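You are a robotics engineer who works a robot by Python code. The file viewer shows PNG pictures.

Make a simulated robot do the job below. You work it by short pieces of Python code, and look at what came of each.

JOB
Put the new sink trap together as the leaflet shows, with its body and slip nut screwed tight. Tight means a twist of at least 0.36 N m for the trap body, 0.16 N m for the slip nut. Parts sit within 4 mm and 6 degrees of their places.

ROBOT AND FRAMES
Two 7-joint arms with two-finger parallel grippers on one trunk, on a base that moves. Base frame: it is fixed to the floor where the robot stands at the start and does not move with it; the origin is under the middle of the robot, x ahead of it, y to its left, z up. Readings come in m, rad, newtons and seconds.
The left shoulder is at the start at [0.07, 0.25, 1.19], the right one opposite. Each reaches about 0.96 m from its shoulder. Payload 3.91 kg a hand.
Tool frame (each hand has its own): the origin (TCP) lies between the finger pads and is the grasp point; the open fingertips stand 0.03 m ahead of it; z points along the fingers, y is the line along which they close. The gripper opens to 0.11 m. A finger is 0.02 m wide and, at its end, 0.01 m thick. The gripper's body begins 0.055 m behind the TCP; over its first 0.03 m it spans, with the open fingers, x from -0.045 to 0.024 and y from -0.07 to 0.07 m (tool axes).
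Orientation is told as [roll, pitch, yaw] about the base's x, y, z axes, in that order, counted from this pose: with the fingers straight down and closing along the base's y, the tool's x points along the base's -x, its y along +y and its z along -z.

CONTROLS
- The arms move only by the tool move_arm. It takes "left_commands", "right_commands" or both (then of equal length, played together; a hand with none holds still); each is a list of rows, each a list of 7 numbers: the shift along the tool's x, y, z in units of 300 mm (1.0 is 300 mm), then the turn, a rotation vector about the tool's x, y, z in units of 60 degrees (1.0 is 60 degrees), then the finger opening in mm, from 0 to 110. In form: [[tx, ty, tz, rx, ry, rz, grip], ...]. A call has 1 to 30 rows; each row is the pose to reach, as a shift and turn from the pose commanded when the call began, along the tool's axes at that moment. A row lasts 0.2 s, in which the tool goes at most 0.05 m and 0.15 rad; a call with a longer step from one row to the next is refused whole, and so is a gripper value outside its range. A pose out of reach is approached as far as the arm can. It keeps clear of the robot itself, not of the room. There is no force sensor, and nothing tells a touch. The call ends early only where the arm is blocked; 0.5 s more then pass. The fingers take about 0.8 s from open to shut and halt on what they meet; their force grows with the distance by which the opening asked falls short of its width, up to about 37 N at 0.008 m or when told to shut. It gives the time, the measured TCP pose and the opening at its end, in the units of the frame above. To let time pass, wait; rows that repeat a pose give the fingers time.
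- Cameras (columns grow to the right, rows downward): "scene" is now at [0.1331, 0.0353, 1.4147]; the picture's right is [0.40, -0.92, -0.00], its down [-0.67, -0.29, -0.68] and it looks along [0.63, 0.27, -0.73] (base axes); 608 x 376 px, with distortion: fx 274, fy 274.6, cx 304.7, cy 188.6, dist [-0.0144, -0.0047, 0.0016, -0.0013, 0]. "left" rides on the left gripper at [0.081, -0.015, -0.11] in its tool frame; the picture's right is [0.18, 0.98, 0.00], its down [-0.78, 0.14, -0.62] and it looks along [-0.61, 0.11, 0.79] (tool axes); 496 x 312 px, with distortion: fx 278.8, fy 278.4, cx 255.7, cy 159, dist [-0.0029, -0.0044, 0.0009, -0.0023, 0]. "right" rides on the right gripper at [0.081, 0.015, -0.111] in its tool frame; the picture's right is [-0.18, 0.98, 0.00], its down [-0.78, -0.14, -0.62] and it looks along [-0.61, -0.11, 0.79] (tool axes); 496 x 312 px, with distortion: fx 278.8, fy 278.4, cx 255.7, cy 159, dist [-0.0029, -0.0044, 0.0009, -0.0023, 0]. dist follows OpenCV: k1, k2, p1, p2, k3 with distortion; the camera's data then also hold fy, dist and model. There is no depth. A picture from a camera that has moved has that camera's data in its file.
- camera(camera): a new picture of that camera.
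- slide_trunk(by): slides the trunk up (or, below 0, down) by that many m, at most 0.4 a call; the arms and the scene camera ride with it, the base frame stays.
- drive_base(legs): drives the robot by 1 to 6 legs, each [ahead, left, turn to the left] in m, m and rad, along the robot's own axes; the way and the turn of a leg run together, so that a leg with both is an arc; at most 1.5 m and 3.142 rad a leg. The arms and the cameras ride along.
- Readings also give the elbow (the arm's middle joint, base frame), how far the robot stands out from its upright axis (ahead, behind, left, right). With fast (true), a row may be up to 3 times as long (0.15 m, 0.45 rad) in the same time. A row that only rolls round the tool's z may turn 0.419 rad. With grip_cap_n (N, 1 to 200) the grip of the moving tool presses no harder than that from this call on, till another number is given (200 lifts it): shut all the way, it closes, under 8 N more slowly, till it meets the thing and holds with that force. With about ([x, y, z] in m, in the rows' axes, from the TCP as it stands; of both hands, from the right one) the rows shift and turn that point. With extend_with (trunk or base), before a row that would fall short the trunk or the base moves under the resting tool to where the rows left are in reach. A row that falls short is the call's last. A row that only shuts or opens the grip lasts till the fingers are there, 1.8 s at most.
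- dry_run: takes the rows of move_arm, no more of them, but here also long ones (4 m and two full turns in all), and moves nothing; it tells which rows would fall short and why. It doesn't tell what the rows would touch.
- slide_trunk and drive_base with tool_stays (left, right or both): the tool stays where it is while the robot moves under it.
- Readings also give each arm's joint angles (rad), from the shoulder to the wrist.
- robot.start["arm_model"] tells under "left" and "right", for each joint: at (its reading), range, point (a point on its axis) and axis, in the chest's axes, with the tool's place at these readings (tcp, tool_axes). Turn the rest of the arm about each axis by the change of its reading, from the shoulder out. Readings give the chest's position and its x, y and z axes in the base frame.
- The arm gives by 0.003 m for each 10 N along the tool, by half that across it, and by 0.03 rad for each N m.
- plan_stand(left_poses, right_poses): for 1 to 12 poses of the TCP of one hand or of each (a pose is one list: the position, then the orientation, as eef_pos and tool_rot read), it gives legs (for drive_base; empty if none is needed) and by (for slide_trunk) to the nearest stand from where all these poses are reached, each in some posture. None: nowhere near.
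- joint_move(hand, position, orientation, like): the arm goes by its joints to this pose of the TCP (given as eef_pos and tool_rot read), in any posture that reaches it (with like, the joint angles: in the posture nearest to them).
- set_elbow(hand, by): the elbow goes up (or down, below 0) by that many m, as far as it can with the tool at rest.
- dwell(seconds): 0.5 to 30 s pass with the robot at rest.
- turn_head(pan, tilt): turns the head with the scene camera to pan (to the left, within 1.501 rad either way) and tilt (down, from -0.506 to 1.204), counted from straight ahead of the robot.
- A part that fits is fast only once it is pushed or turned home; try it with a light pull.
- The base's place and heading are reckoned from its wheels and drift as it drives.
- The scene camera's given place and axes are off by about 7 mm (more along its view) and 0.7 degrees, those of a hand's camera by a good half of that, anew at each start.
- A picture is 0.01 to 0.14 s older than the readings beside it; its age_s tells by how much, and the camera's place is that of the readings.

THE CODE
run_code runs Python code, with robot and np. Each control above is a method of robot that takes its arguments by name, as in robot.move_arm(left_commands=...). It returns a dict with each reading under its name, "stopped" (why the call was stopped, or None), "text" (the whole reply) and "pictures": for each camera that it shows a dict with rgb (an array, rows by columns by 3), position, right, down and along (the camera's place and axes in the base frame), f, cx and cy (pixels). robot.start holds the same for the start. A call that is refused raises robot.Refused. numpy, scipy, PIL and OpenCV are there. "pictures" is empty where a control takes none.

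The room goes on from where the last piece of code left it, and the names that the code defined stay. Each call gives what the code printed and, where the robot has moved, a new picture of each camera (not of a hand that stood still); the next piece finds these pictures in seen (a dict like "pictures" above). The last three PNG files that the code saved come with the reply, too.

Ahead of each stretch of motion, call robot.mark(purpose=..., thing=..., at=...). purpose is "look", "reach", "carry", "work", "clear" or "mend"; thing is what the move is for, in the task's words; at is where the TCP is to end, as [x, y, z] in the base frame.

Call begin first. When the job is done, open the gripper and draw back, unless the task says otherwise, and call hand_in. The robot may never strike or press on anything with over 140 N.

Request:
begin()

```text
The code runs in /workdir/runs/start0.
clock: 0.0
left_eef_pos: [0.4973, 0.4272, 1.1633]
left_tool_rot: [0.0, 0.001, 0.0]
left_grip_width: 0.11
left_joint angles: [-0.304, 2.168, 0.372, 1.881, 2.115, -1.41, 0.469]
left_elbow: [0.1574, 0.5768, 1.4043]
right_eef_pos: [0.4189, -0.06, 1.1525]
right_tool_rot: [0.0, 0.002, 0.002]
right_grip_width: 0.11
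right_joint angles: [1.641, 0.457, -1.194, 2.087, -1.307, 1.89, -1.459]
right_elbow: [0.4377, -0.409, 1.22]
trunk travel left (down, up): [-0.625, 0.315]
robot x, y, heading: [0.0007, -0.0009, 0.003]
stands out: [0.549, 0.29, 0.665, 0.485]
chest position: [0.0042, 0.0012, 1.1897]
chest axes: [[1.0, 0.0, -0.0033], [0.0, 1.0, -0.0011], [0.0033, 0.0011, 1.0]]
head pan, tilt: [0.407, 0.819]
at 0 s; pictures: scene, right, left
```

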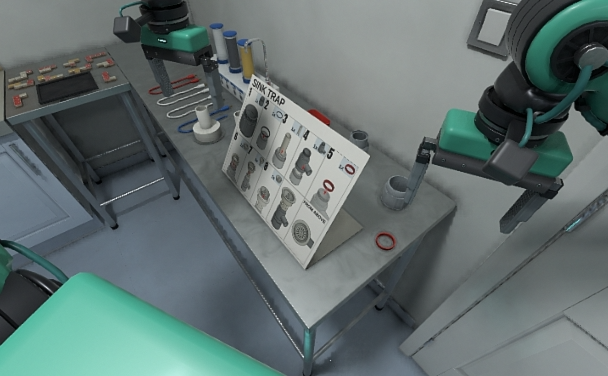

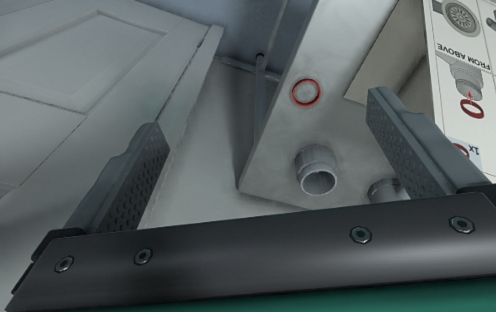

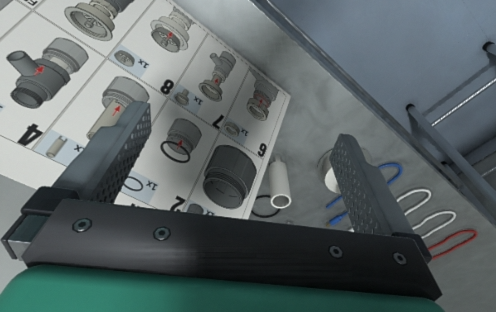

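```python
import cv2, numpy as np
from PIL import Image
print(robot.start.keys())
P=robot.start['pictures']
for k,v in P.items():
    print(k,{kk:(vv if kk!='rgb' else vv.shape) for kk,vv in v.items()})
def save(img,name,scale=1,box=None):
    a=img
    if box: a=a[box[1]:box[3],box[0]:box[2]]
    a=cv2.resize(a,None,fx=scale,fy=scale,interpolation=cv2.INTER_CUBIC)
    Image.fromarray(a).save(name)
save(P['scene']['rgb'],'a.png',5,(170,40,430,290))
save(P['left']['rgb'],'b.png',3)
save(P['right']['rgb'],'c.png',3)
print(robot.start['arm_model'])
print(robot.start['text'])
```

```text
dict_keys(['stopped', 'text', 'clock', 'left_eef_pos', 'left_tool_rot', 'left_grip_width', 'left_joint angles', 'left_elbow', 'right_eef_pos', 'right_tool_rot', 'right_grip_width', 'right_joint angles', 'right_elbow', 'trunk travel left (down, up)', 'robot x, y, heading', 'stands out', 'chest position', 'chest axes', 'head pan, tilt', 'pictures', 'arm_model'])
scene {'position': array([0.1331, 0.0353, 1.4147]), 'right': array([ 3.950e-01, -9.187e-01, -3.000e-04]), 'down': array([-0.6725, -0.2889, -0.6813]), 'along': array([ 0.6259,  0.2693, -0.732 ]), 'f': 274.0, 'cx': 304.7, 'cy': 188.6, 'fy': 274.6, 'dist': array([-0.0144, -0.0047,  0.0016, -0.0013,  0.    ]), 'model': 'radial', 'age_s': 0.035, 'rgb': (376, 608, 3)}
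right {'position': array([ 0.3401, -0.0448,  1.2617]), 'right': array([ 0.1762,  0.9843, -0.0015]), 'down': array([ 0.7774, -0.1381,  0.6137]), 'along': array([ 0.604 , -0.1093, -0.7895]), 'f': 278.8, 'cx': 255.7, 'cy': 159.0, 'fy': 278.4, 'dist': array([-0.0029, -0.0044,  0.0009, -0.0023,  0.    ]), 'model': 'radial', 'age_s': 0.035, 'rgb': (312, 496, 3)}
left {'position': array([0.4154, 0.4115, 1.2751]), 'right': array([-0.1781,  0.9841, -0.0015]), 'down': array([0.7758, 0.1414, 0.6149]), 'along': array([ 0.6052,  0.1083, -0.7887]), 'f': 278.8, 'cx': 255.7, 'cy': 159.0, 'fy': 278.4, 'dist': array([-0.0029, -0.0044,  0.0009, -0.0023,  0.    ]), 'model': 'radial', 'age_s': 0.021, 'rgb': (312, 496, 3)}
{'left': {'at': [-0.30386, 2.16718, 0.37106, 1.88146, 2.11604, -1.4097, 0.46897], 'range': [[-1.15192, 2.96706], [-0.40143, 2.56563], [-2.56563, 2.56563], [0.03491, 2.51327], [-2.86234, 2.86234], [-2.00713, 2.00713], [-3.00197, 3.00197]], 'point': [[0.066, 0.1731, 0.0007], [0.066, 0.2487, 0.0008], [0.086, 0.3479, 0.0653], [0.1521, 0.5753, 0.216], [0.2656, 0.5369, 0.208], [0.4874, 0.4245, 0.1692], [0.4877, 0.4245, 0.1142]], 'axis': [[0.0, -1.0, -0.0011], [0.9552, 0.0003, -0.2961], [-0.1663, -0.8267, -0.5375], [0.118, 0.5244, -0.8432], [-0.8813, 0.4466, 0.1544], [-0.4524, -0.8918, -0.0029], [-0.0067, 0.0001, 1.0]], 'slides': [False, False, False, False, False, False, False], 'tcp': [0.4886, 0.4245, -0.0208], 'tool_axes': [[-1.0, 0.0004, -0.0067], [0.0004, 1.0, -0.0001], [0.0067, -0.0001, -1.0]]}, 'right': {'at': [1.64043, 0.45797, -1.19415, 2.08654, -1.3069, 1.88932, -1.45892], 'range': [[-1.15192, 2.96706], [-0.40143, 2.56563], [-2.56563, 2.56563], [0.03491, 2.51327], [-2.86234, 2.86234], [-2.00713, 2.00713], [-3.00197, 3.00197]], 'point': [[0.066, -0.1757, 0.0004], [0.066,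 -0.2513, 0.0003], [0.1734, -0.3044, 0.0081], [0.4315, -0.4115, 0.0342], [0.4381, -0.2993, 0.0764], [0.411, -0.062, 0.1554], [0.4112, -0.0619, 0.1004]], 'axis': [[0.0, -1.0, -0.0011], [0.073, 0.0011, -0.9973], [0.8946, -0.4422, 0.065], [-0.23, -0.3309, 0.9152], [-0.1079, 0.9433, 0.3139], [-0.9937, -0.1119, -0.0051], [0.005, 0.0013, -1.0]], 'slides': [False, False, False, False, False, False, False], 'tcp': [0.4119, -0.0617, -0.0346], 'tool_axes': [[-1.0, -0.0002, -0.005], [-0.0002, 1.0, 0.0013], [0.005, 0.0013, -1.0]]}}
clock: 0.0
left_eef_pos: [0.4973, 0.4272, 1.1633]
left_tool_rot: [0.0, 0.001, 0.0]
left_grip_width: 0.11
left_joint angles: [-0.304, 2.168, 0.372, 1.881, 2.115, -1.41, 0.469]
left_elbow: [0.1574, 0.5768, 1.4043]
right_eef_pos: [0.4189, -0.06, 1.1525]
right_tool_rot: [0.0, 0.002, 0.002]
right_grip_width: 0.11
right_joint angles: [1.641, 0.457, -1.194, 2.087, -1.307, 1.89, -1.459]
right_elbow: [0.4377, -0.409, 1.22]
trunk travel left (down, up): [-0.625, 0.315]
robot x, y, heading: [0.0007, -0.0009, 0.003]
stands out: [0.549, 0.29, 0.665, 0.485]
chest position: [0.0042, 0.0012, 1.1897]
chest axes: [[1.0, 0.0, -0.0033], [0.0, 1.0, -0.0011], [0.0033, 0.0011, 1.0]]
head pan, tilt: [0.407, 0.819]
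at 0 s; pictures: a.png, b.png, c.png
```

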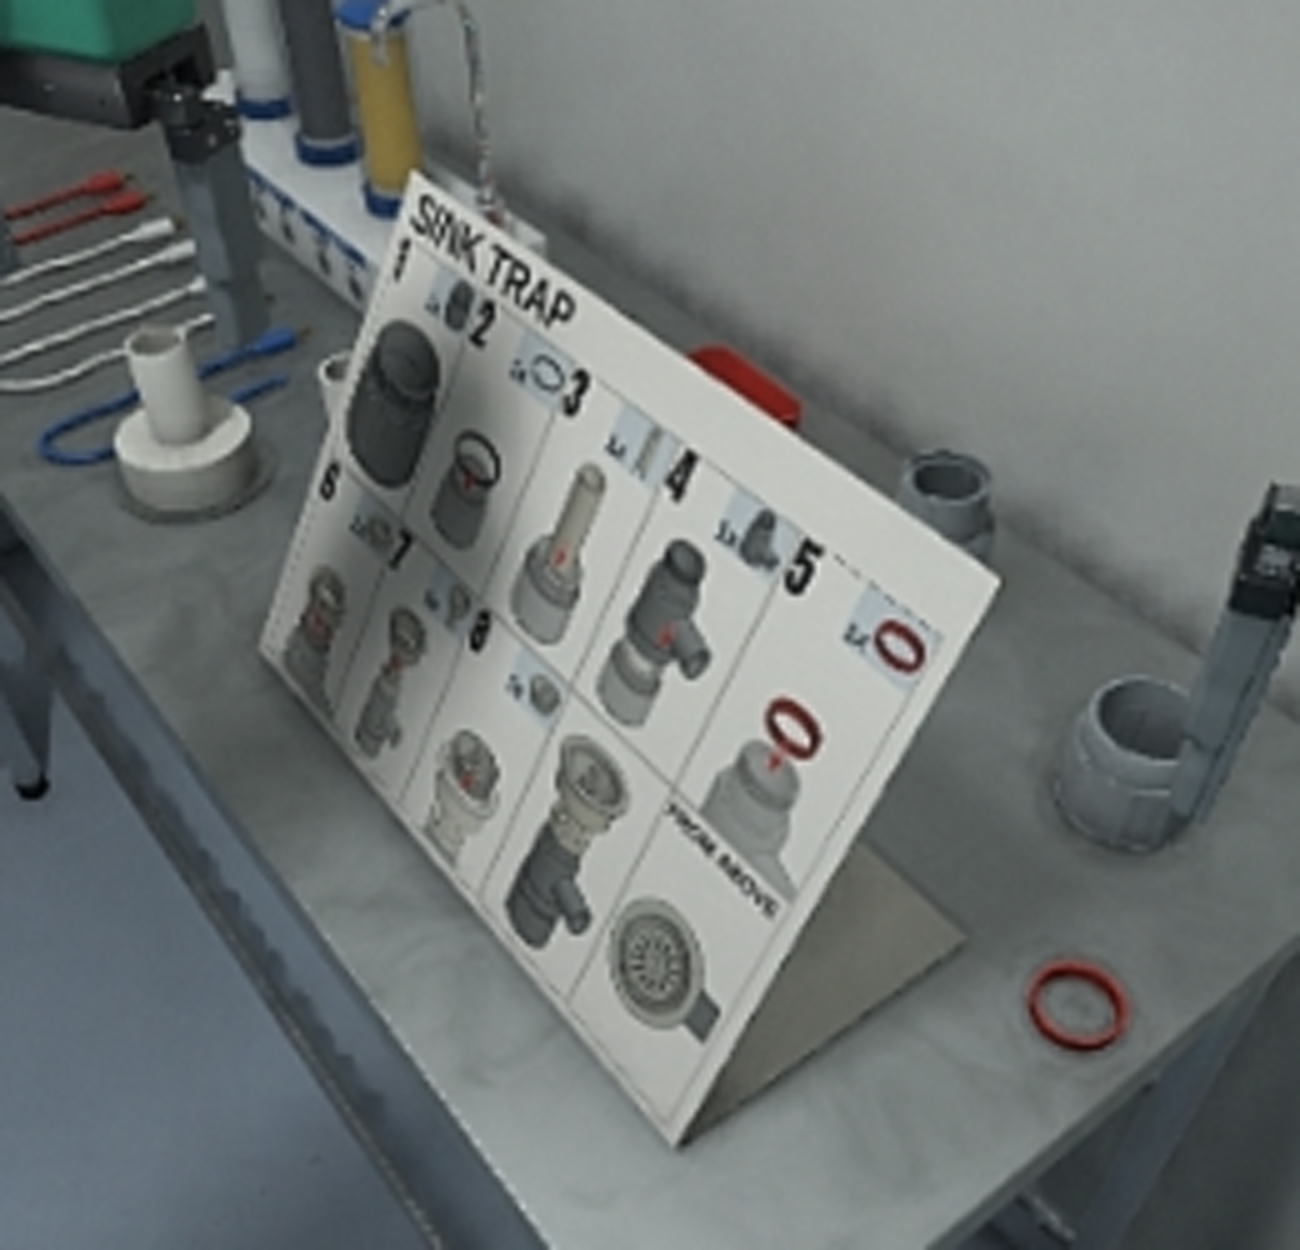

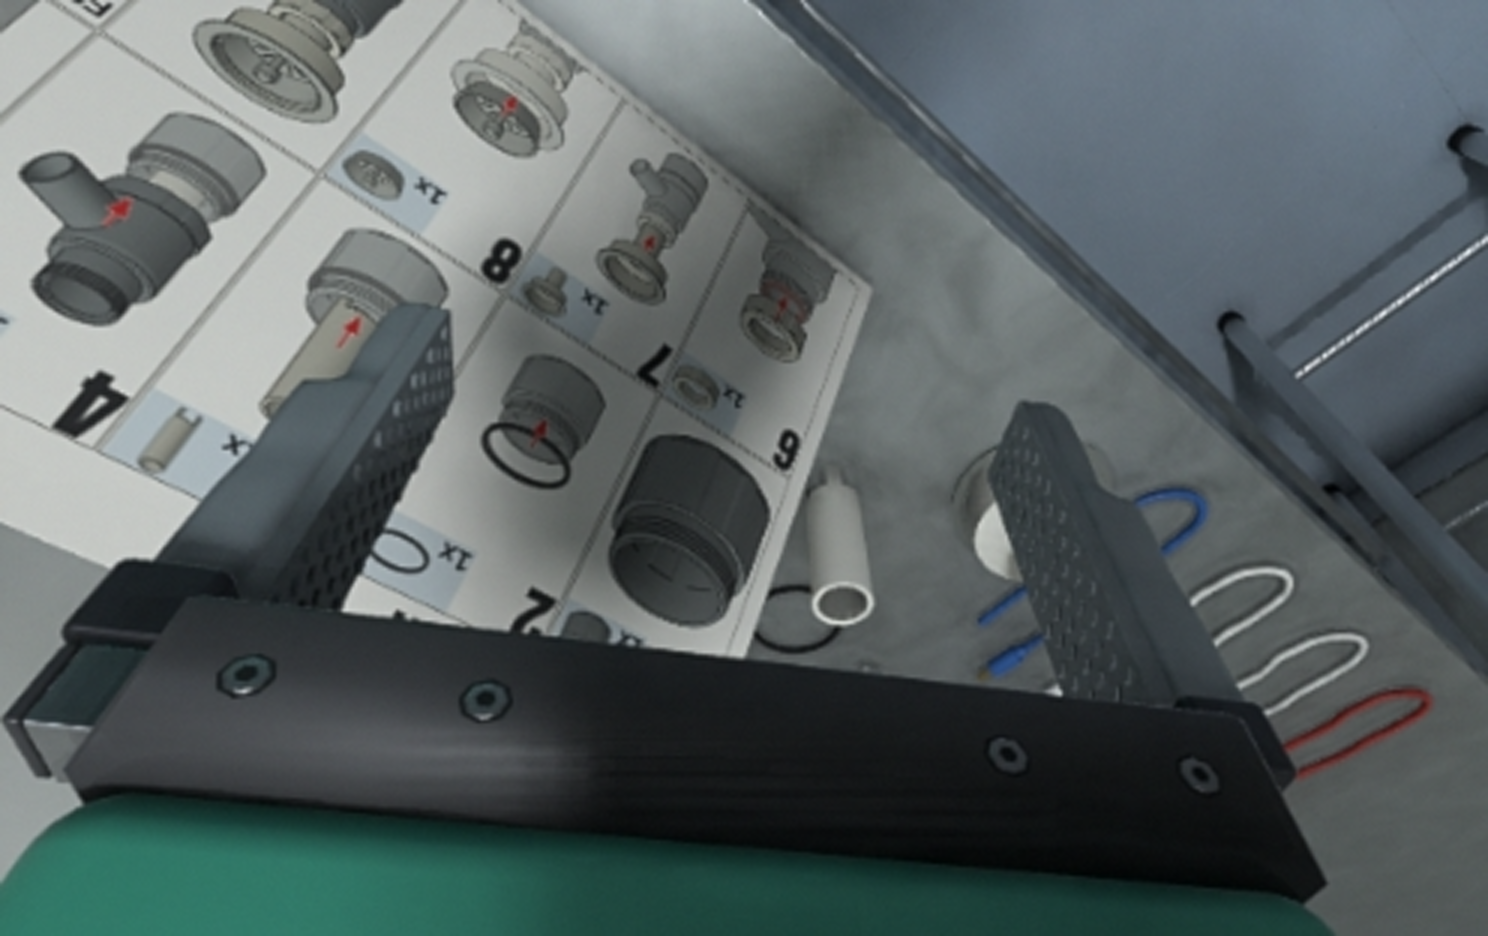

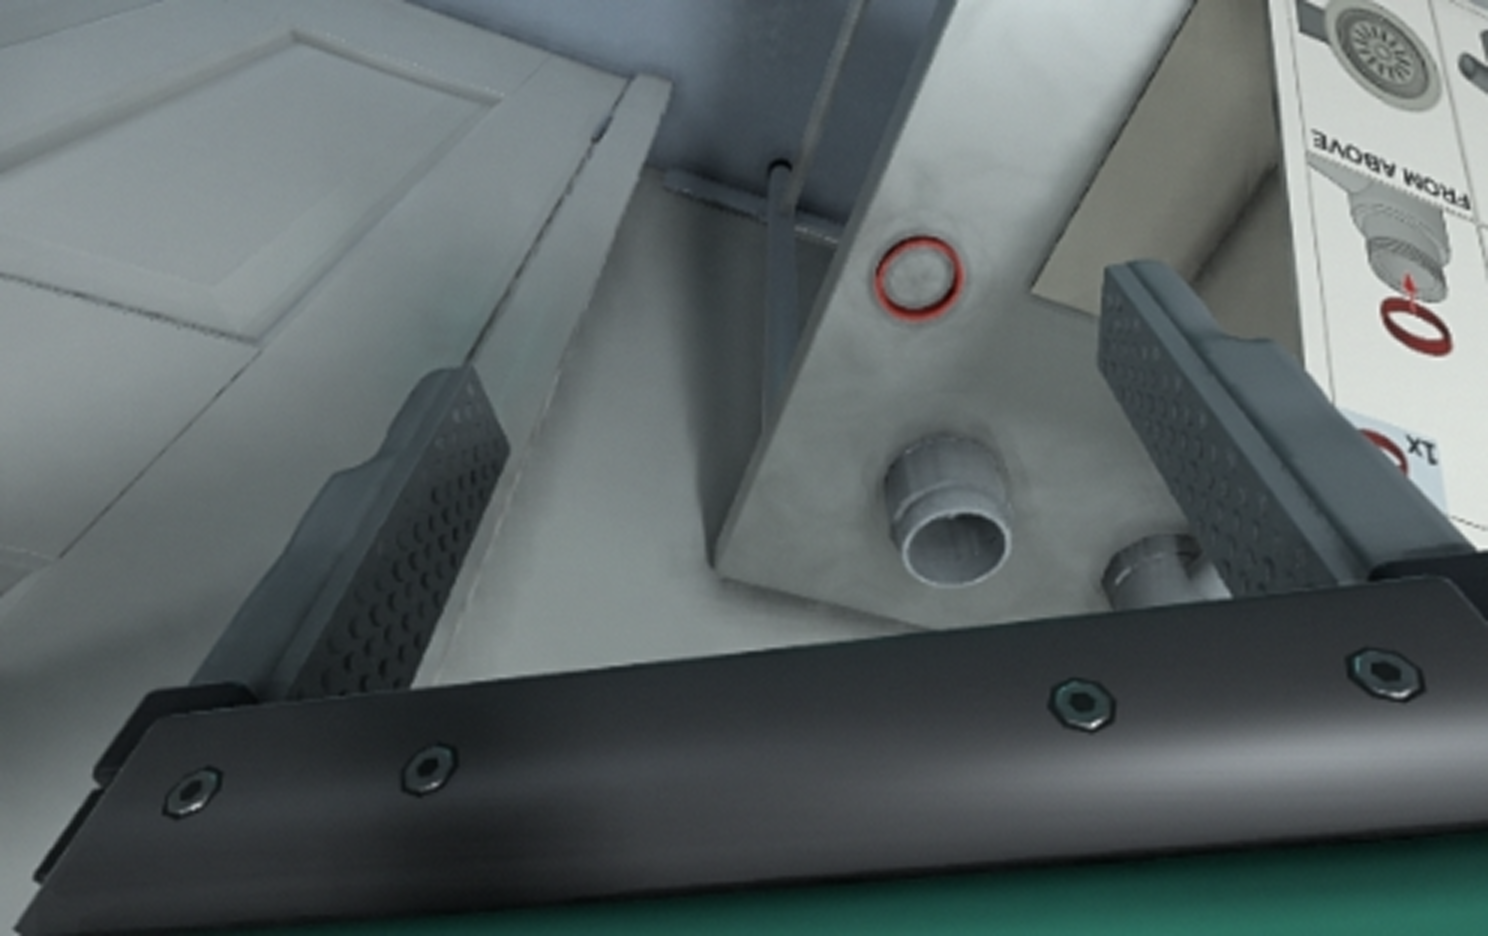

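```python
def K(p): return np.array([[p['f'],0,p['cx']],[0,p.get('fy',p['f']),p['cy']],[0,0,1.]])
def Rc(p):
    R=np.array([p['right'],p['down'],p['along']],float).T
    u,s,vt=np.linalg.svd(R); return u@vt
def ray(p,u,v):
    x=cv2.undistortPoints(np.array([[[u,v]]],float),K(p),np.array(p['dist'],float))[0,0]
    d=Rc(p)@np.array([x[0],x[1],1.]); return np.array(p['position'],float),d/np.linalg.norm(d)
def proj(p,X):
    X=np.atleast_2d(np.array(X,float)); Xc=(X-p['position'])@Rc(p)
    uv,_=cv2.projectPoints(Xc,np.zeros(3),np.zeros(3),K(p),np.array(p['dist'],float)); return uv[:,0]
def onz(p,u,v,z):
    o,d=ray(p,u,v); return o+d*(z-o[2])/d[2]
def tri(*obs):
    A=np.zeros((3,3));b=np.zeros(3);rs=[]
    for p,u,v in obs:
        o,d=ray(p,u,v);M=np.eye(3)-np.outer(d,d);A+=M;b+=M@o;rs.append((M,o))
    X=np.linalg.solve(A,b); return X,[float(np.linalg.norm(M@(X-o))) for M,o in rs]
np.set_printoptions(precision=4,suppress=True)
S,L,R=P['scene'],P['left'],P['right']
def s(u,v): return (S,170+(u+.5)/5-.5,40+(v+.5)/5-.5)
def l(u,v): return (L,(u+.5)/3-.5,(v+.5)/3-.5)
def r(u,v): return (R,(u+.5)/3-.5,(v+.5)/3-.5)
print('red',tri(s(1078,1005),r(918,279)))
print('cup top',tri(s(1148,718),r(956,546)))
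print('leaflet foot',tri(s(966,940),r(1031,291)))
print('leaflet bl',tri(s(259,652),l(872,288)))
print('from above',tri(s(655,962),r(1383,52)))
print('red5',tri(s(793,729),r(1416,326)))
print('oring2',tri(s(477,456),l(526,455)))
print('tube top',tri(s(345,368),l(842,603)))
print('table corner',tri((S,456,205),r(717,570)))
```

```text
red (array([ 0.5385, -0.001 ,  0.8477]), [0.0008328444154070245, 0.0008328444154068902])
cup top (array([0.683 , 0.0045, 0.9042]), [0.001046100106825182, 0.001046100106825054])
leaflet foot (array([0.5577, 0.059 , 0.8433]), [0.0012398540795561166, 0.0012398540795562063])
leaflet bl (array([0.598 , 0.5062, 0.8446]), [0.0060838897774680226, 0.006083889777467971])
from above (array([0.4486, 0.1813, 0.9003]), [0.0007423167452942463, 0.0007423167452941887])
red5 (array([0.5038, 0.143 , 1.0135]), [0.0006425185707523179, 0.000642518570752302])
oring2 (array([0.6218, 0.3532, 1.0115]), [0.0012595149285514644, 0.001259514928551349])
tube top (array([0.7278, 0.5082, 0.9644]), [0.0016639654086680739, 0.0016639654086680119])
table corner (array([ 0.7252, -0.1522,  0.8493]), [0.0029658258852587904, 0.002965825885258842])
at 0 s; pictures: none, as the robot has not moved
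```

```python
def plane_view(p,O,ex,ey,w,h,res):
    us,vs=np.meshgrid(np.arange(int(w/res))*res,np.arange(int(h/res))*res)
    X=O+us[...,None]*np.array(ex)+vs[...,None]*np.array(ey)
    Xc=(X.reshape(-1,3)-p['position'])@Rc(p)
    uv=proj(p,X.reshape(-1,3)); uv[Xc[:,2]<0.02]=-100
    rr=np.hypot(Xc[:,0],Xc[:,1])/np.maximum(Xc[:,2],1e-6); uv[rr>1.6]=-100
    uv=uv.reshape(us.shape+(2,)).astype(np.float32)
    return cv2.remap(p['rgb'],uv[...,0],uv[...,1],cv2.INTER_CUBIC)
def topview(p,z,x0,x1,y0,y1,res=0.001,grid=0.1):
    im=plane_view(p,np.array([x1,y1,z]),[0,-1,0],[-1,0,0],y1-y0,x1-x0,res).copy()
    if grid:
        for x in np.arange(np.ceil(x0/grid)*grid,x1,grid):
            v=int((x1-x)/res); cv2.line(im,(0,v),(im.shape[1],v),(255,255,0),1); cv2.putText(im,'x%.2f'%x,(2,v-2),0,0.45,(255,255,0),1)
        for y in np.arange(np.ceil(y0/grid)*grid,y1,grid):
            u=int((y1-y)/res); cv2.line(im,(u,0),(u,im.shape[0]),(255,255,0),1); cv2.putText(im,'y%.2f'%y,(u+2,12),0,0.45,(255,255,0),1)
    return im
Image.fromarray(topview(S,0.843,0.1,1.5,-0.4,1.5,0.0014)).save('a.png')
bl=onz(*s(259,652),0.843); br=onz(*s(678,1146),0.843); print(bl,br, onz(S,309,329,0.843), onz(S,456,205,0.843))
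ex=(br-bl)/np.linalg.norm(br-bl)
pts=np.array([bl,br,[0.4486,0.1813,0.9003],[0.5038,0.143,1.0135],[0.6218,0.3532,1.0115]])
c=pts.mean(0);n=np.linalg.svd(pts-c)[2][2]; print(n,(pts-c)@n)
up=np.cross(n,ex); up*=np.sign(up[2])
def onplane(p,u,v,c,n):
    o,d=ray(p,u,v); return o+d*((c-o)@n)/(d@n)
print('top corners',onplane(*s(412,170),c,n),onplane(*s(1000,580),c,n))
O=bl+up*0.3-ex*0.02
Image.fromarray(plane_view(S,O,ex,-up,0.45,0.32,0.0003)).save('b.png')
Image.fromarray(plane_view(L,O,ex,-up,0.45,0.32,0.0003)).save('c.png')
```

```text
[0.5929 0.5093 0.843 ] [0.3973 0.1478 0.843 ] [0.2853 0.0917 0.843 ] [ 0.729  -0.1561  0.843 ]
[ 0.7572 -0.4175 -0.5024] [-0.0008  0.002  -0.0019 -0.001   0.0016]
top corners [0.7246 0.4388 1.0985] [0.5244 0.0773 1.0971]
at 0 s; pictures: a.png, b.png, c.png
```

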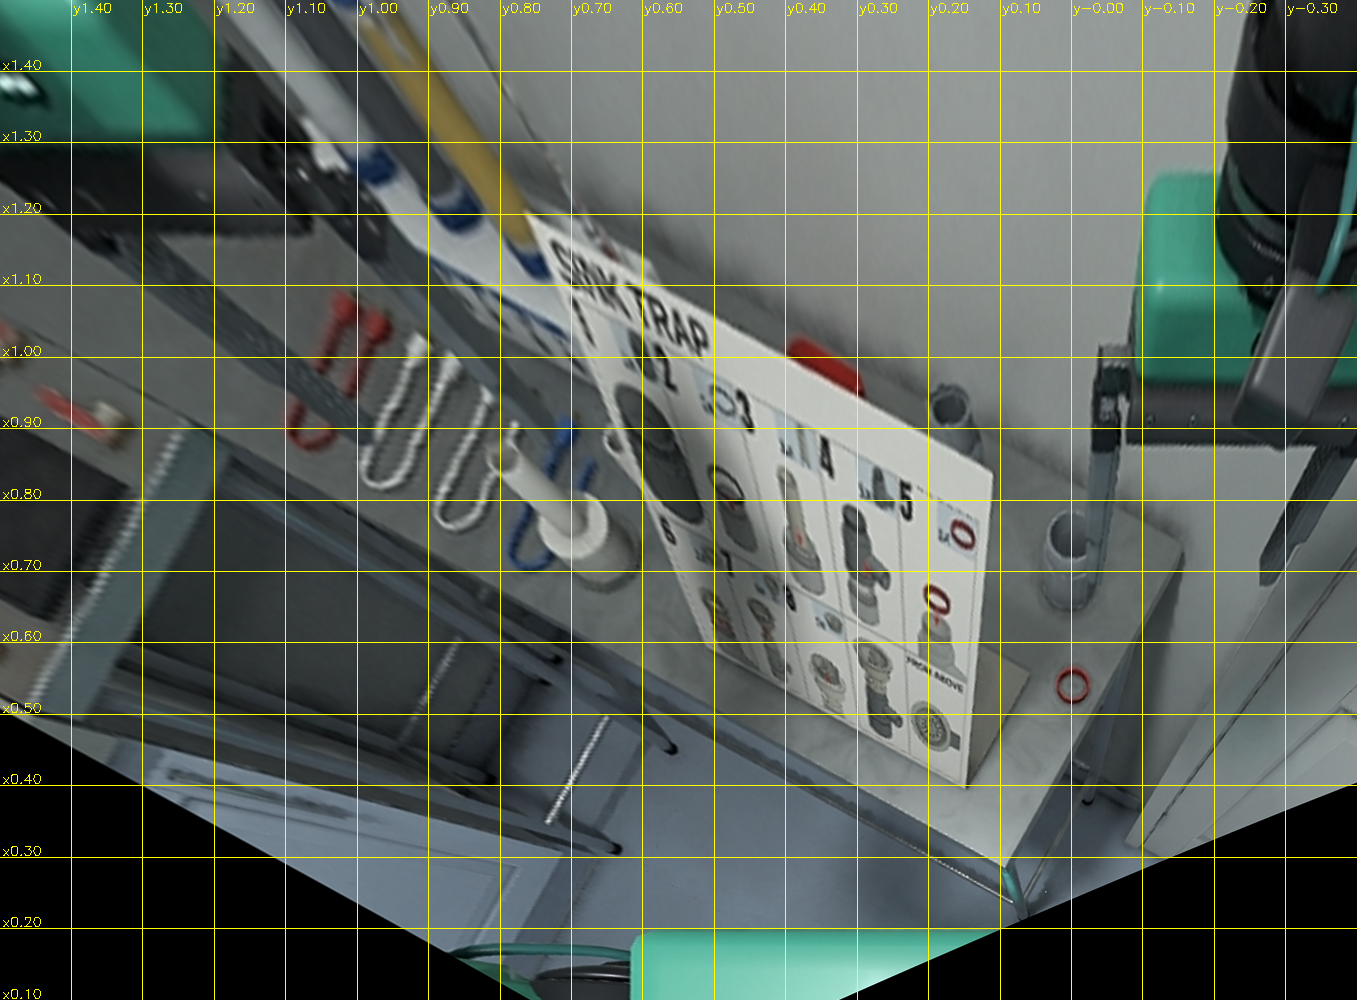

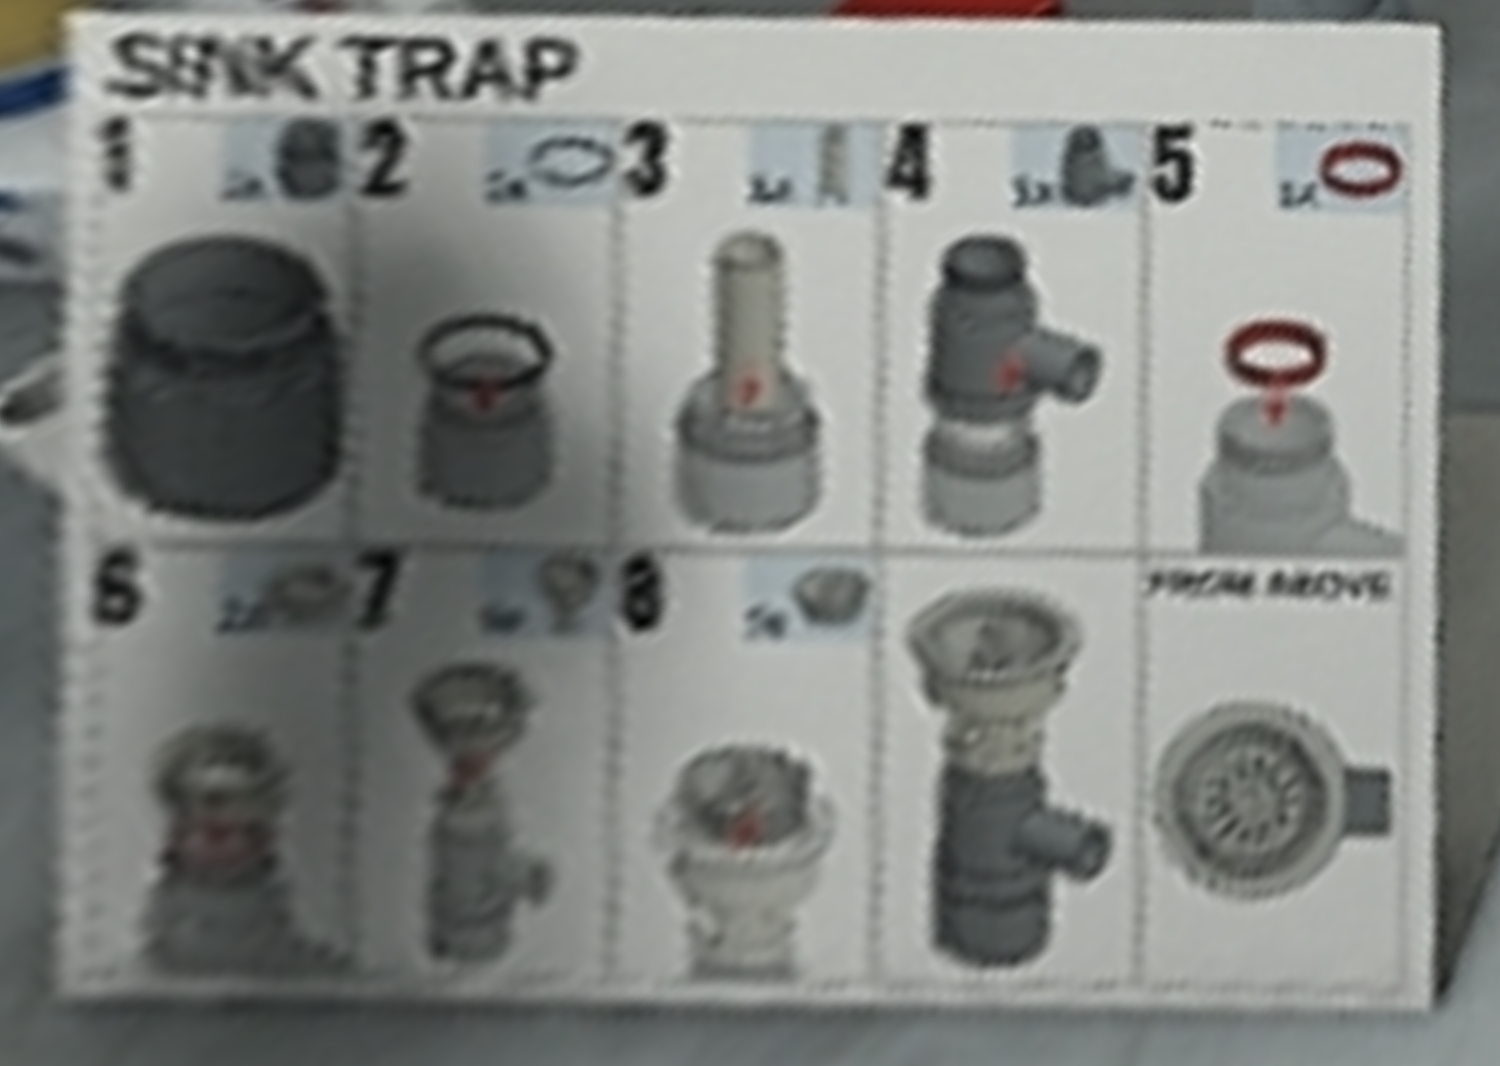

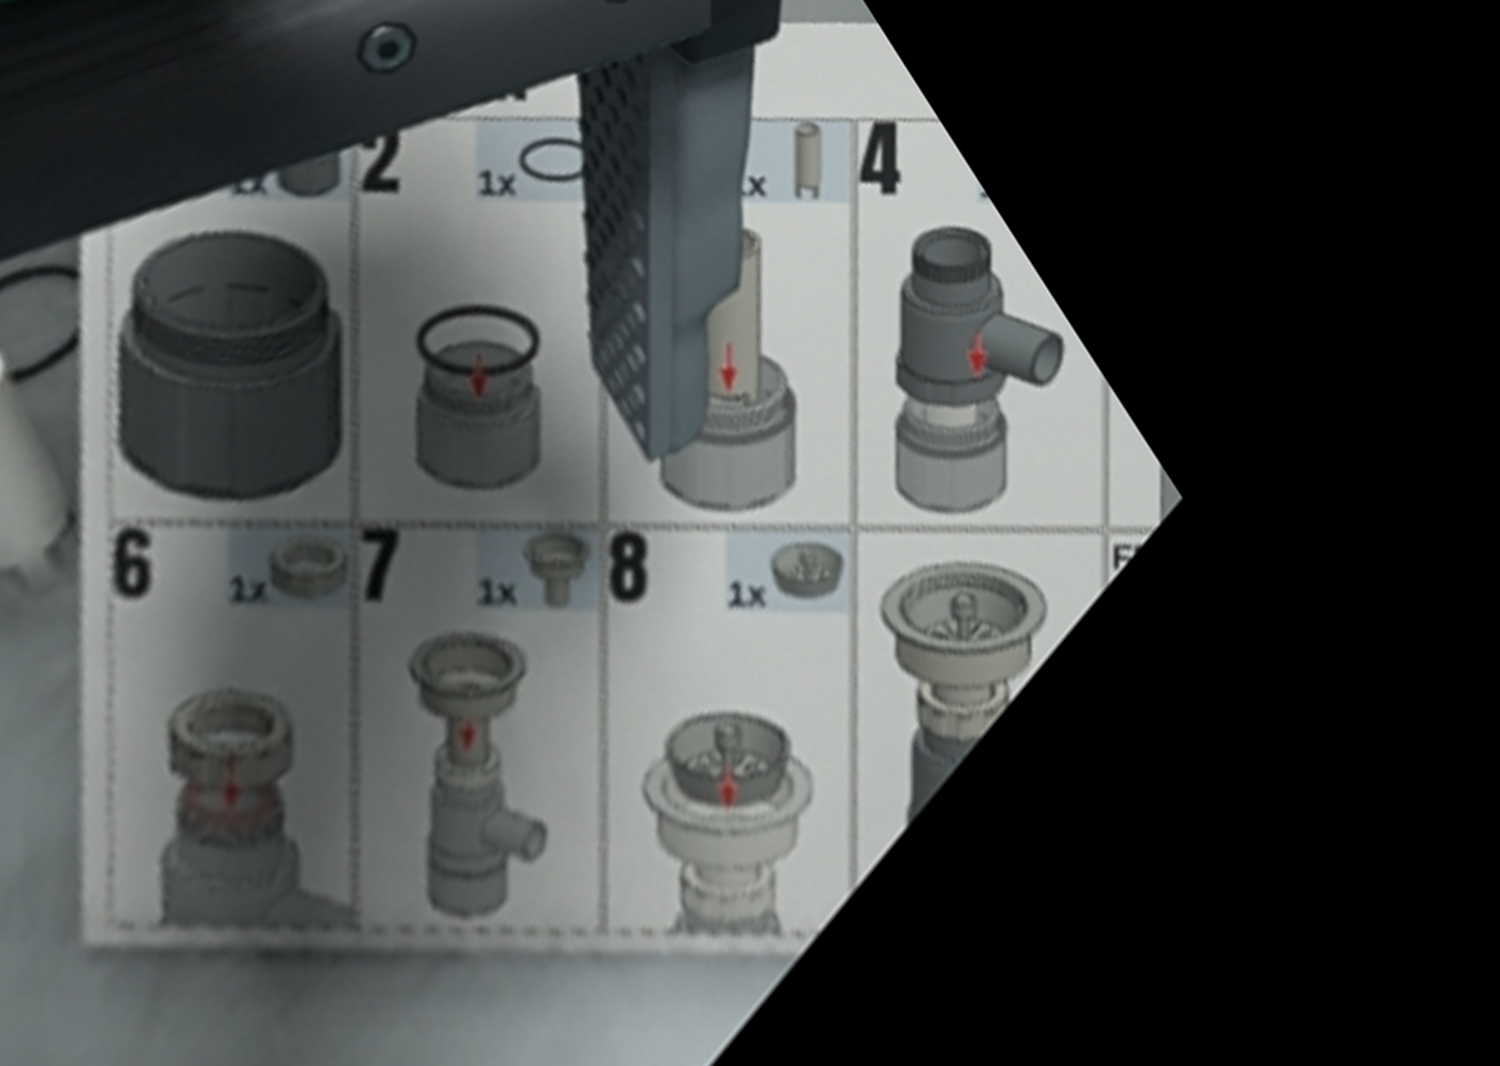

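```python
robot.mark(purpose="look",thing="sink trap parts behind the leaflet",at=[0.497,0.427,1.443])
r1=robot.slide_trunk(by=0.28)
print(r1['text'])
```

```text
clock: 4.0
left_eef_pos: [0.4963, 0.4268, 1.4431]
left_tool_rot: [-0.002, 0.001, 0.0]
left_grip_width: 0.11
left_joint angles: [-0.302, 2.166, 0.368, 1.883, 2.117, -1.408, 0.469]
left_elbow: [0.1591, 0.578, 1.6826]
right_eef_pos: [0.4209, -0.0581, 1.4318]
right_tool_rot: [0.0, 0.004, 0.002]
right_grip_width: 0.11
right_joint angles: [1.641, 0.457, -1.194, 2.087, -1.306, 1.89, -1.457]
right_elbow: [0.4344, -0.4084, 1.5024]
trunk travel left (down, up): [-0.905, 0.035]
robot x, y, heading: [0.0007, -0.0009, 0.003]
stands out: [0.549, 0.29, 0.665, 0.485]
chest position: [0.0046, 0.002, 1.469]
chest axes: [[1.0, 0.0, -0.0035], [0.0, 1.0, -0.0012], [0.0035, 0.0012, 1.0]]
head pan, tilt: [0.407, 0.819]
at 4 s; pictures: scene, right, left
```

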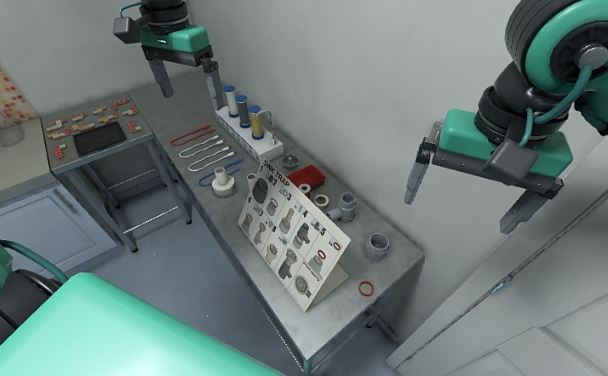

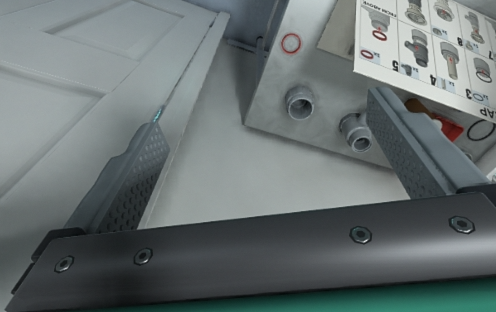

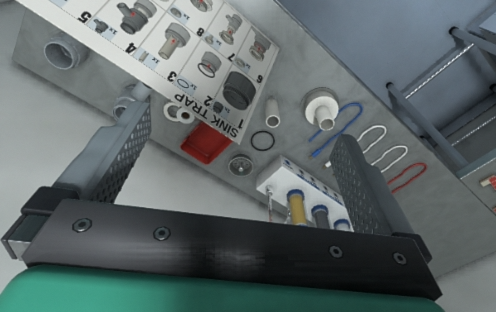

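```python
P1=dict(seen)
save(P1['scene']['rgb'],'a.png',7,(200,130,410,310))
save(P1['left']['rgb'],'b.png',7,(140,70,360,200))
save(P1['right']['rgb'],'c.png',6,(256,10,496,180))
```

```text
at 4 s; pictures: a.png, b.png, c.png
```

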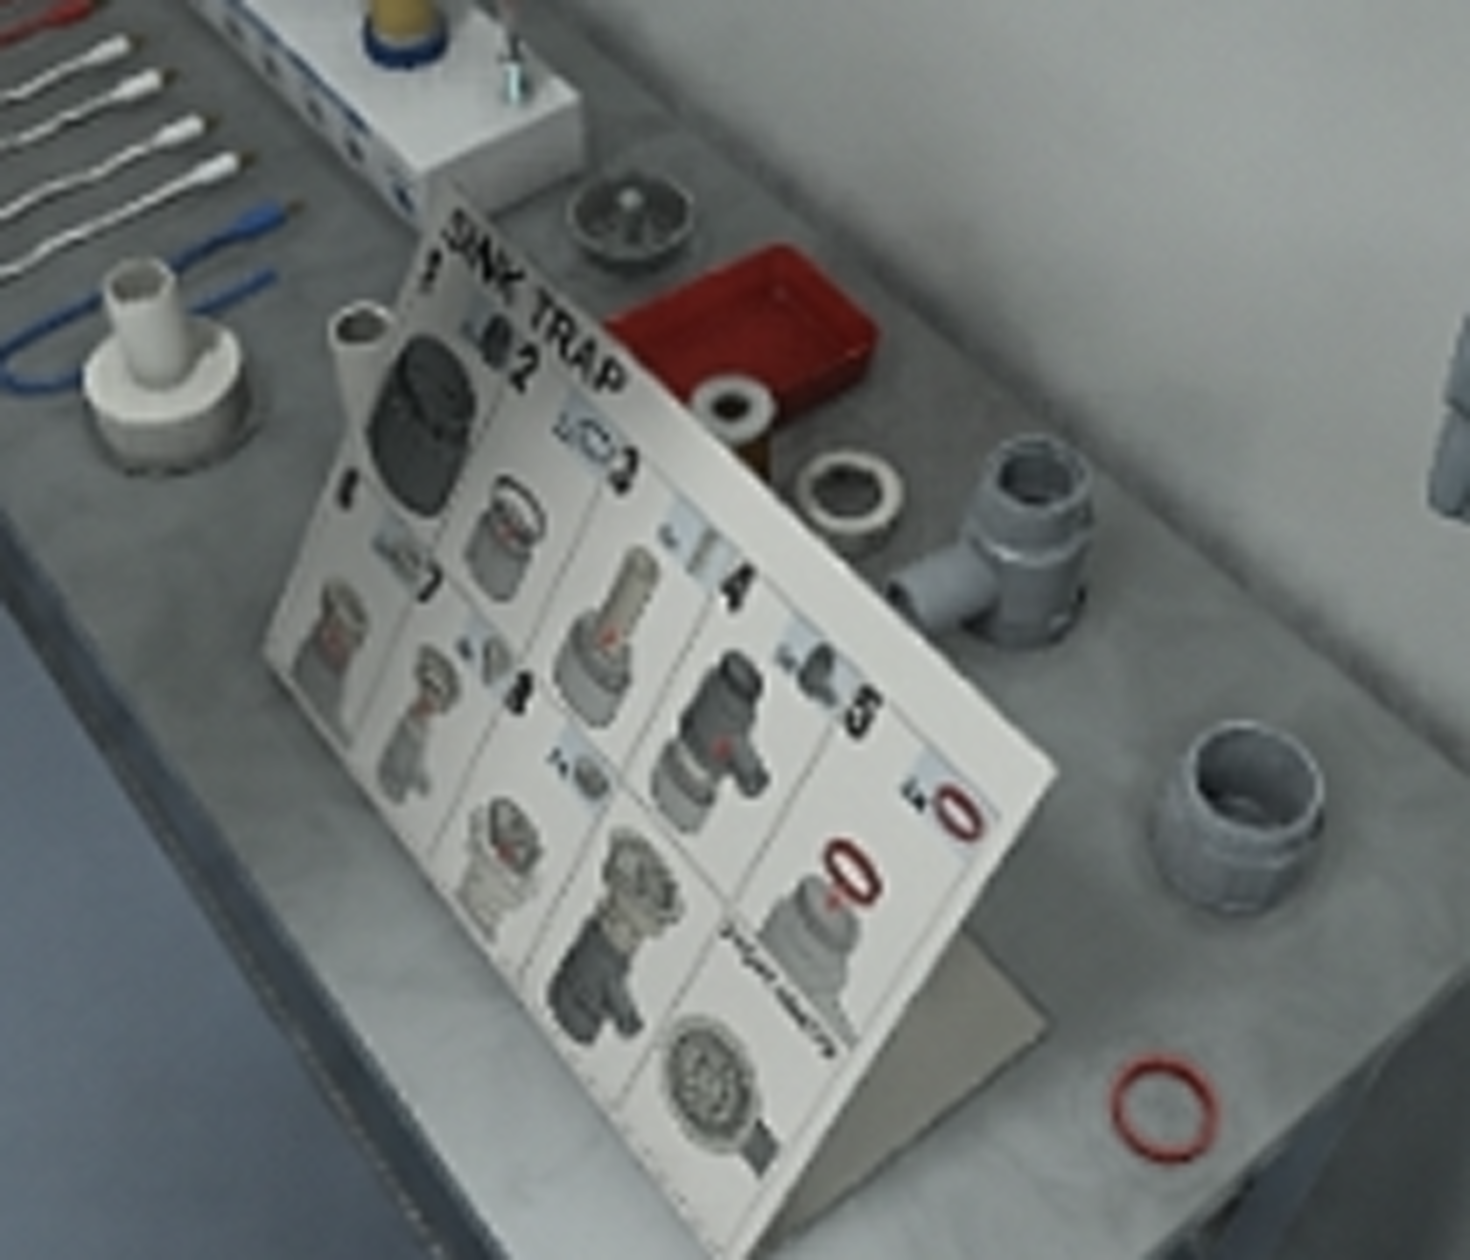

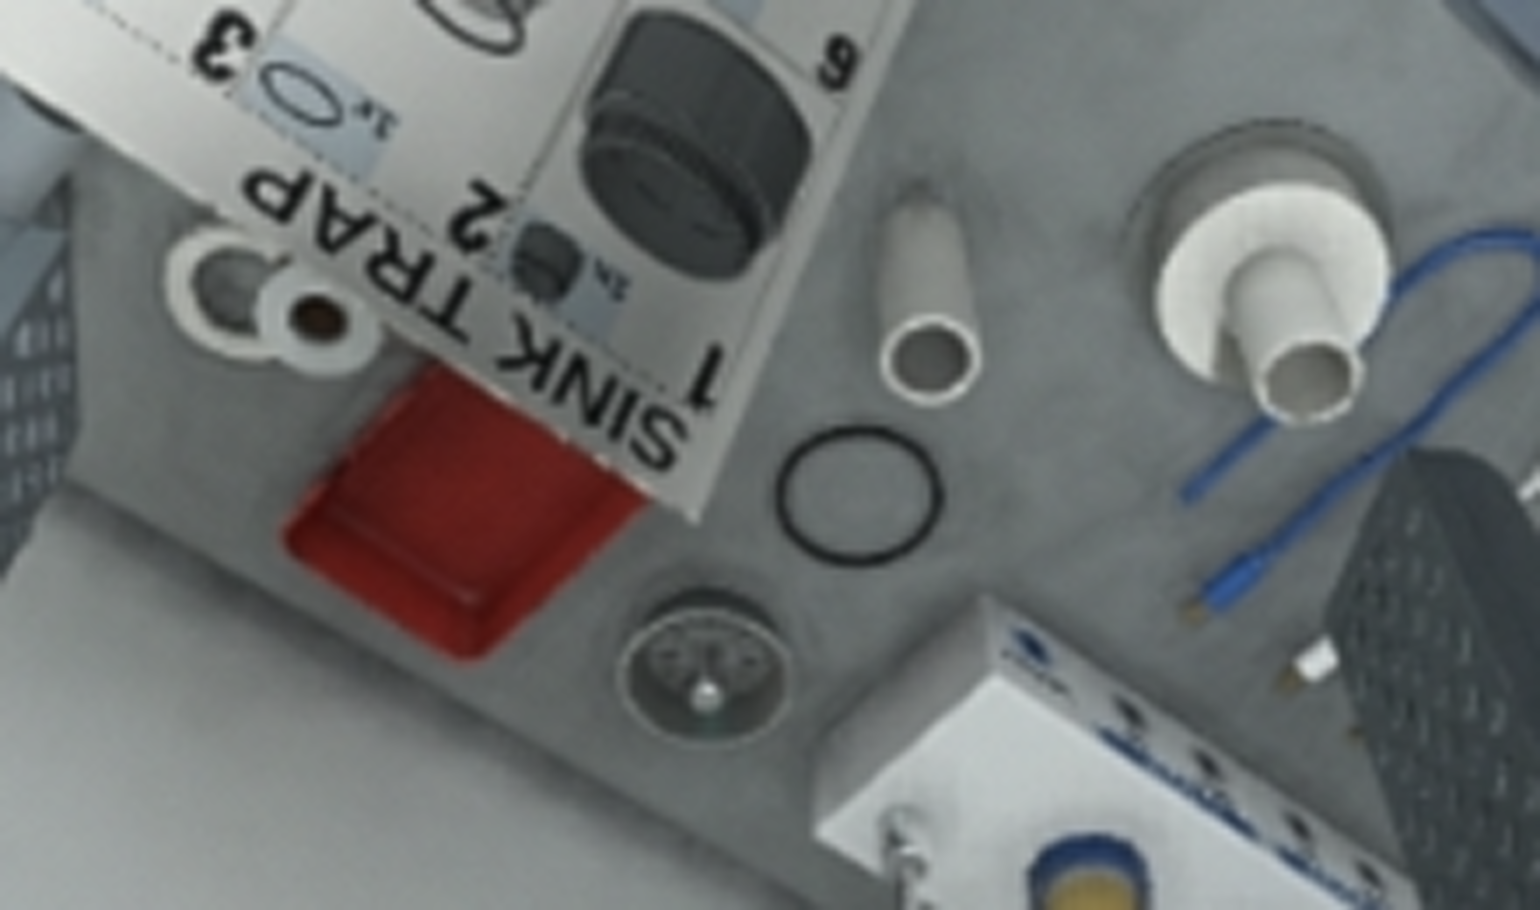

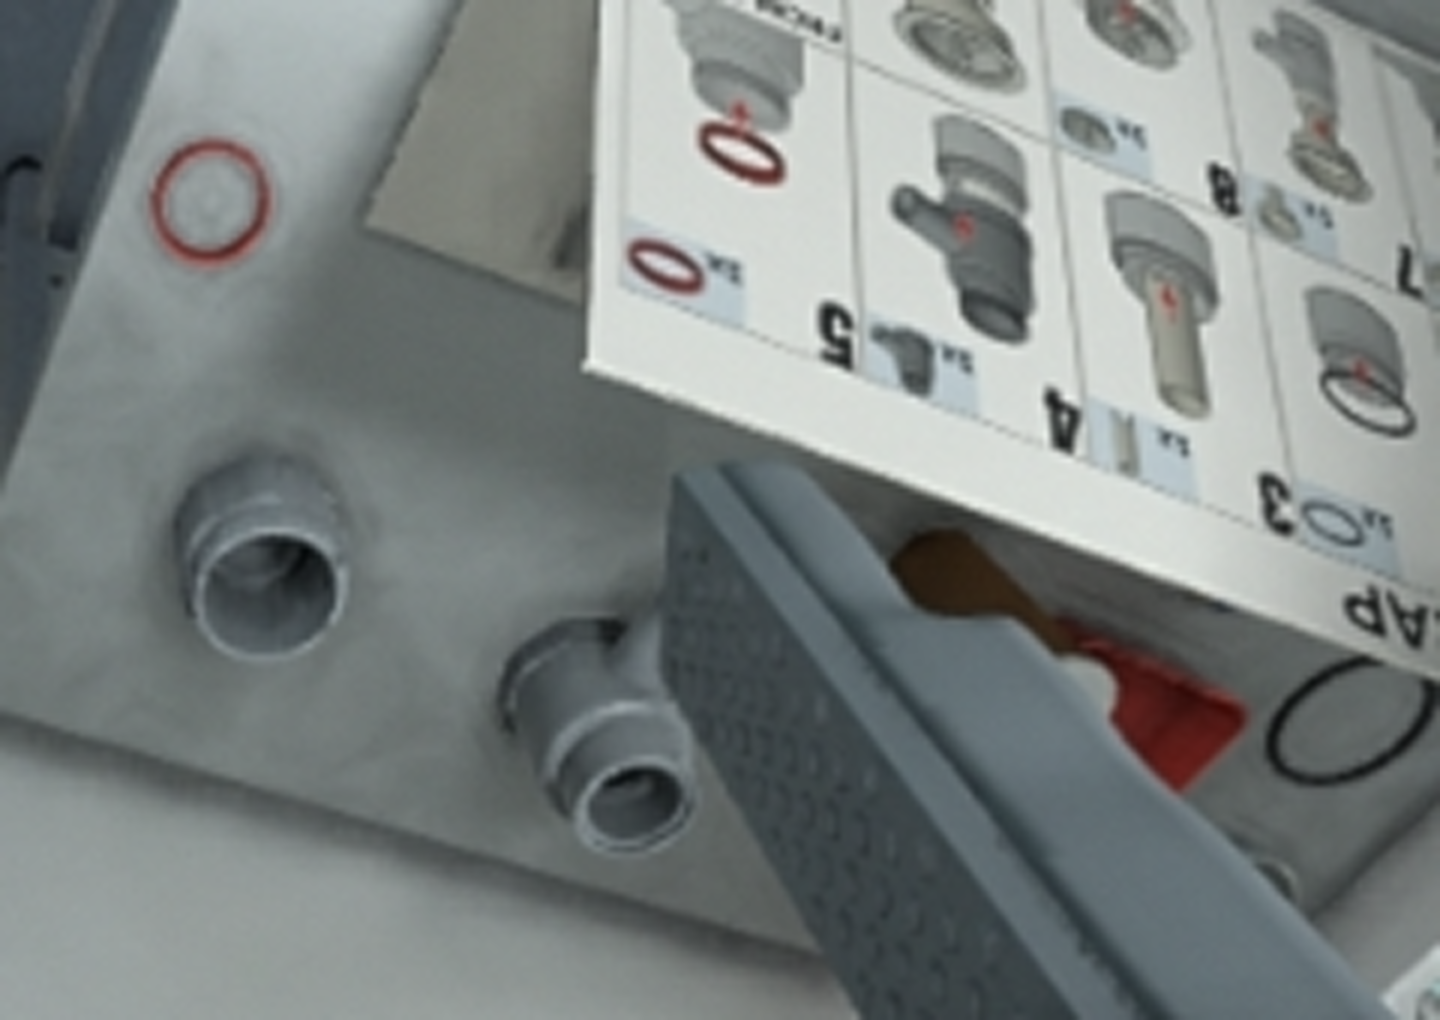

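```python
S1,L1,R1=P1['scene'],P1['left'],P1['right']
def mk(p,sc,x0,y0): return lambda u,v:(p,x0+(u+.5)/sc-.5,y0+(v+.5)/sc-.5)
s1=mk(S1,7,200,130); l1=mk(L1,7,140,70); r1_=mk(R1,6,256,10)
C0=np.array([0.2853,0.0917,0]); V=np.array([0.729-0.2853,-0.1561-0.0917,0]); V/=np.linalg.norm(V); U=np.array([-V[1],V[0],0])
print(U,V,np.degrees(np.arctan2(V[1],V[0])))
def uv(X): X=np.array(X,float); return np.array([(X-C0)@U,(X-C0)@V,X[2]])
def xy(u,v,z): return C0+u*U+v*V+np.array([0,0,z])
def T(name,*o):
    X,e=tri(*o); print(name,X,'uv',uv(X),np.round(np.array(e)*1000,1)); return X
T('red',s(1078,1005),r(918,279),s1(1163,1108),r1_(211,202))
T('cup top',s(1148,718),r(956,546),s1(1252,778),r1_(269,596))
T('body top',s(945,477),s1(1038,470),r1_(628,803))
T('nut',s1(850,490),l1(240,293))
T('bottle',s1(732,407),l1(319,317))
T('strainer rim',s1(630,215),l1(706,676))
T('strainer knob',s1(630,196),l1(706,694))
T('tube top',s(345,368),l(842,603),s1(360,324),l1(930,359))
T('tail top',s(157,343),s1(138,280),l1(1308,380))
T('tail head',s(183,432),s1(162,368),l1(1272,288))
T('oring',l(800,618),l1(860,495),r1_(1350,718))
T('box corner near',s1(420,170),l1(1000,675))
T('box corner far',s1(582,95),l1(815,832))
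T('tray',s1(785,245),l1(475,660))
T('tray2',s1(880,330),l1(283,537))
T('leaf tl',s(412,170),s1(447,178),l1(697,522))
T('leaf tr',s(1000,580),s1(1058,770),r1_(586,367))
T('leaf foot',s(966,940),r(1031,291),s1(1050,1025),r1_(362,226))
print('wall',uv(onz(*l1(62,490),0.843)),uv(onz(*l1(810,905),0.843)),uv(onz(*r1_(0,715),0.843)),uv(onz(*r1_(800,950),0.843)))
print('spout',uv(onz(*s1(895,600),0.843+0.045)))
for k in ('left','right'):
    print(k, P[k]['position'],P1[k]['position'])
```

```text
[0.4876 0.8731 0.    ] [ 0.8731 -0.4876  0.    ] -29.182723569099203
red [0.5427 0.0005 0.8424] uv [0.0459 0.2692 0.8424] [2.6 1.  1.  2.9]
cup top [0.6954 0.0056 0.893 ] uv [0.1248 0.4001 0.893 ] [1.5 2.2 1.2 2.1]
body top [0.8062 0.1524 0.9336] uv [0.307  0.4251 0.9336] [1.2 2.8 2. ]
nut [0.816  0.2559 0.8678] uv [0.4021 0.3832 0.8678] [3.6 3.6]
bottle [0.7613 0.3055 0.9691] uv [0.4187 0.3114 0.9691] [3.3 3.3]
strainer rim [0.9603 0.4625 0.8867] uv [0.6529 0.4085 0.8867] [3.3 3.3]
strainer knob [0.96   0.4626 0.9014] uv [0.6528 0.4082 0.9014] [1.9 1.9]
tube top [0.7418 0.5153 0.9576] uv [0.5925 0.192  0.9576] [5.4 5.5 5.9 7.5]
tail top [0.7322 0.6553 0.9486] uv [0.71   0.1154 0.9486] [5.2 6.2 8.5]
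tail head [0.73   0.6543 0.8817] uv [0.708  0.114  0.8817] [4.8 6.5 9.4]
oring [0.8719 0.5168 0.8547] uv [0.6572 0.3049 0.8547] [6.8 5.9 3.6]
box corner near [0.9062 0.5797 0.9259] uv [0.7288 0.3041 0.9259] [2.7 2.7]
box corner far [1.0085 0.5193 0.9284] uv [0.726  0.4229 0.9284] [1. 1.]
tray [0.9715 0.3612 0.8866] uv [0.5698 0.4677 0.8866] [2. 2.]
tray2 [0.9161 0.2782 0.893 ] uv [0.4704 0.4598 0.893 ] [0.9 0.9]
leaf tl [0.729  0.4389 1.1001] uv [0.5195 0.2181 1.1001] [3.8 2.6 5.4]
leaf tr [0.5311 0.0795 1.0931] uv [0.1093 0.2206 1.0931] [2.  1.1 2.8]
leaf foot [0.5642 0.0609 0.8354] uv [0.1091 0.2585 0.8354] [2.8 1.6 1.6 3. ]
wall [0.3926 0.5386 0.843 ] [0.8098 0.5298 0.843 ] [0.0467 0.5235 0.843 ] [0.5068 0.5226 0.843 ]
spout [0.315  0.3373 0.888 ]
left [0.4154 0.4115 1.2751] [0.4166 0.4133 1.5547]
right [ 0.3401 -0.0448  1.2617] [ 0.341  -0.0452  1.5415]
at 4 s; pictures: none, as the robot has not moved
```

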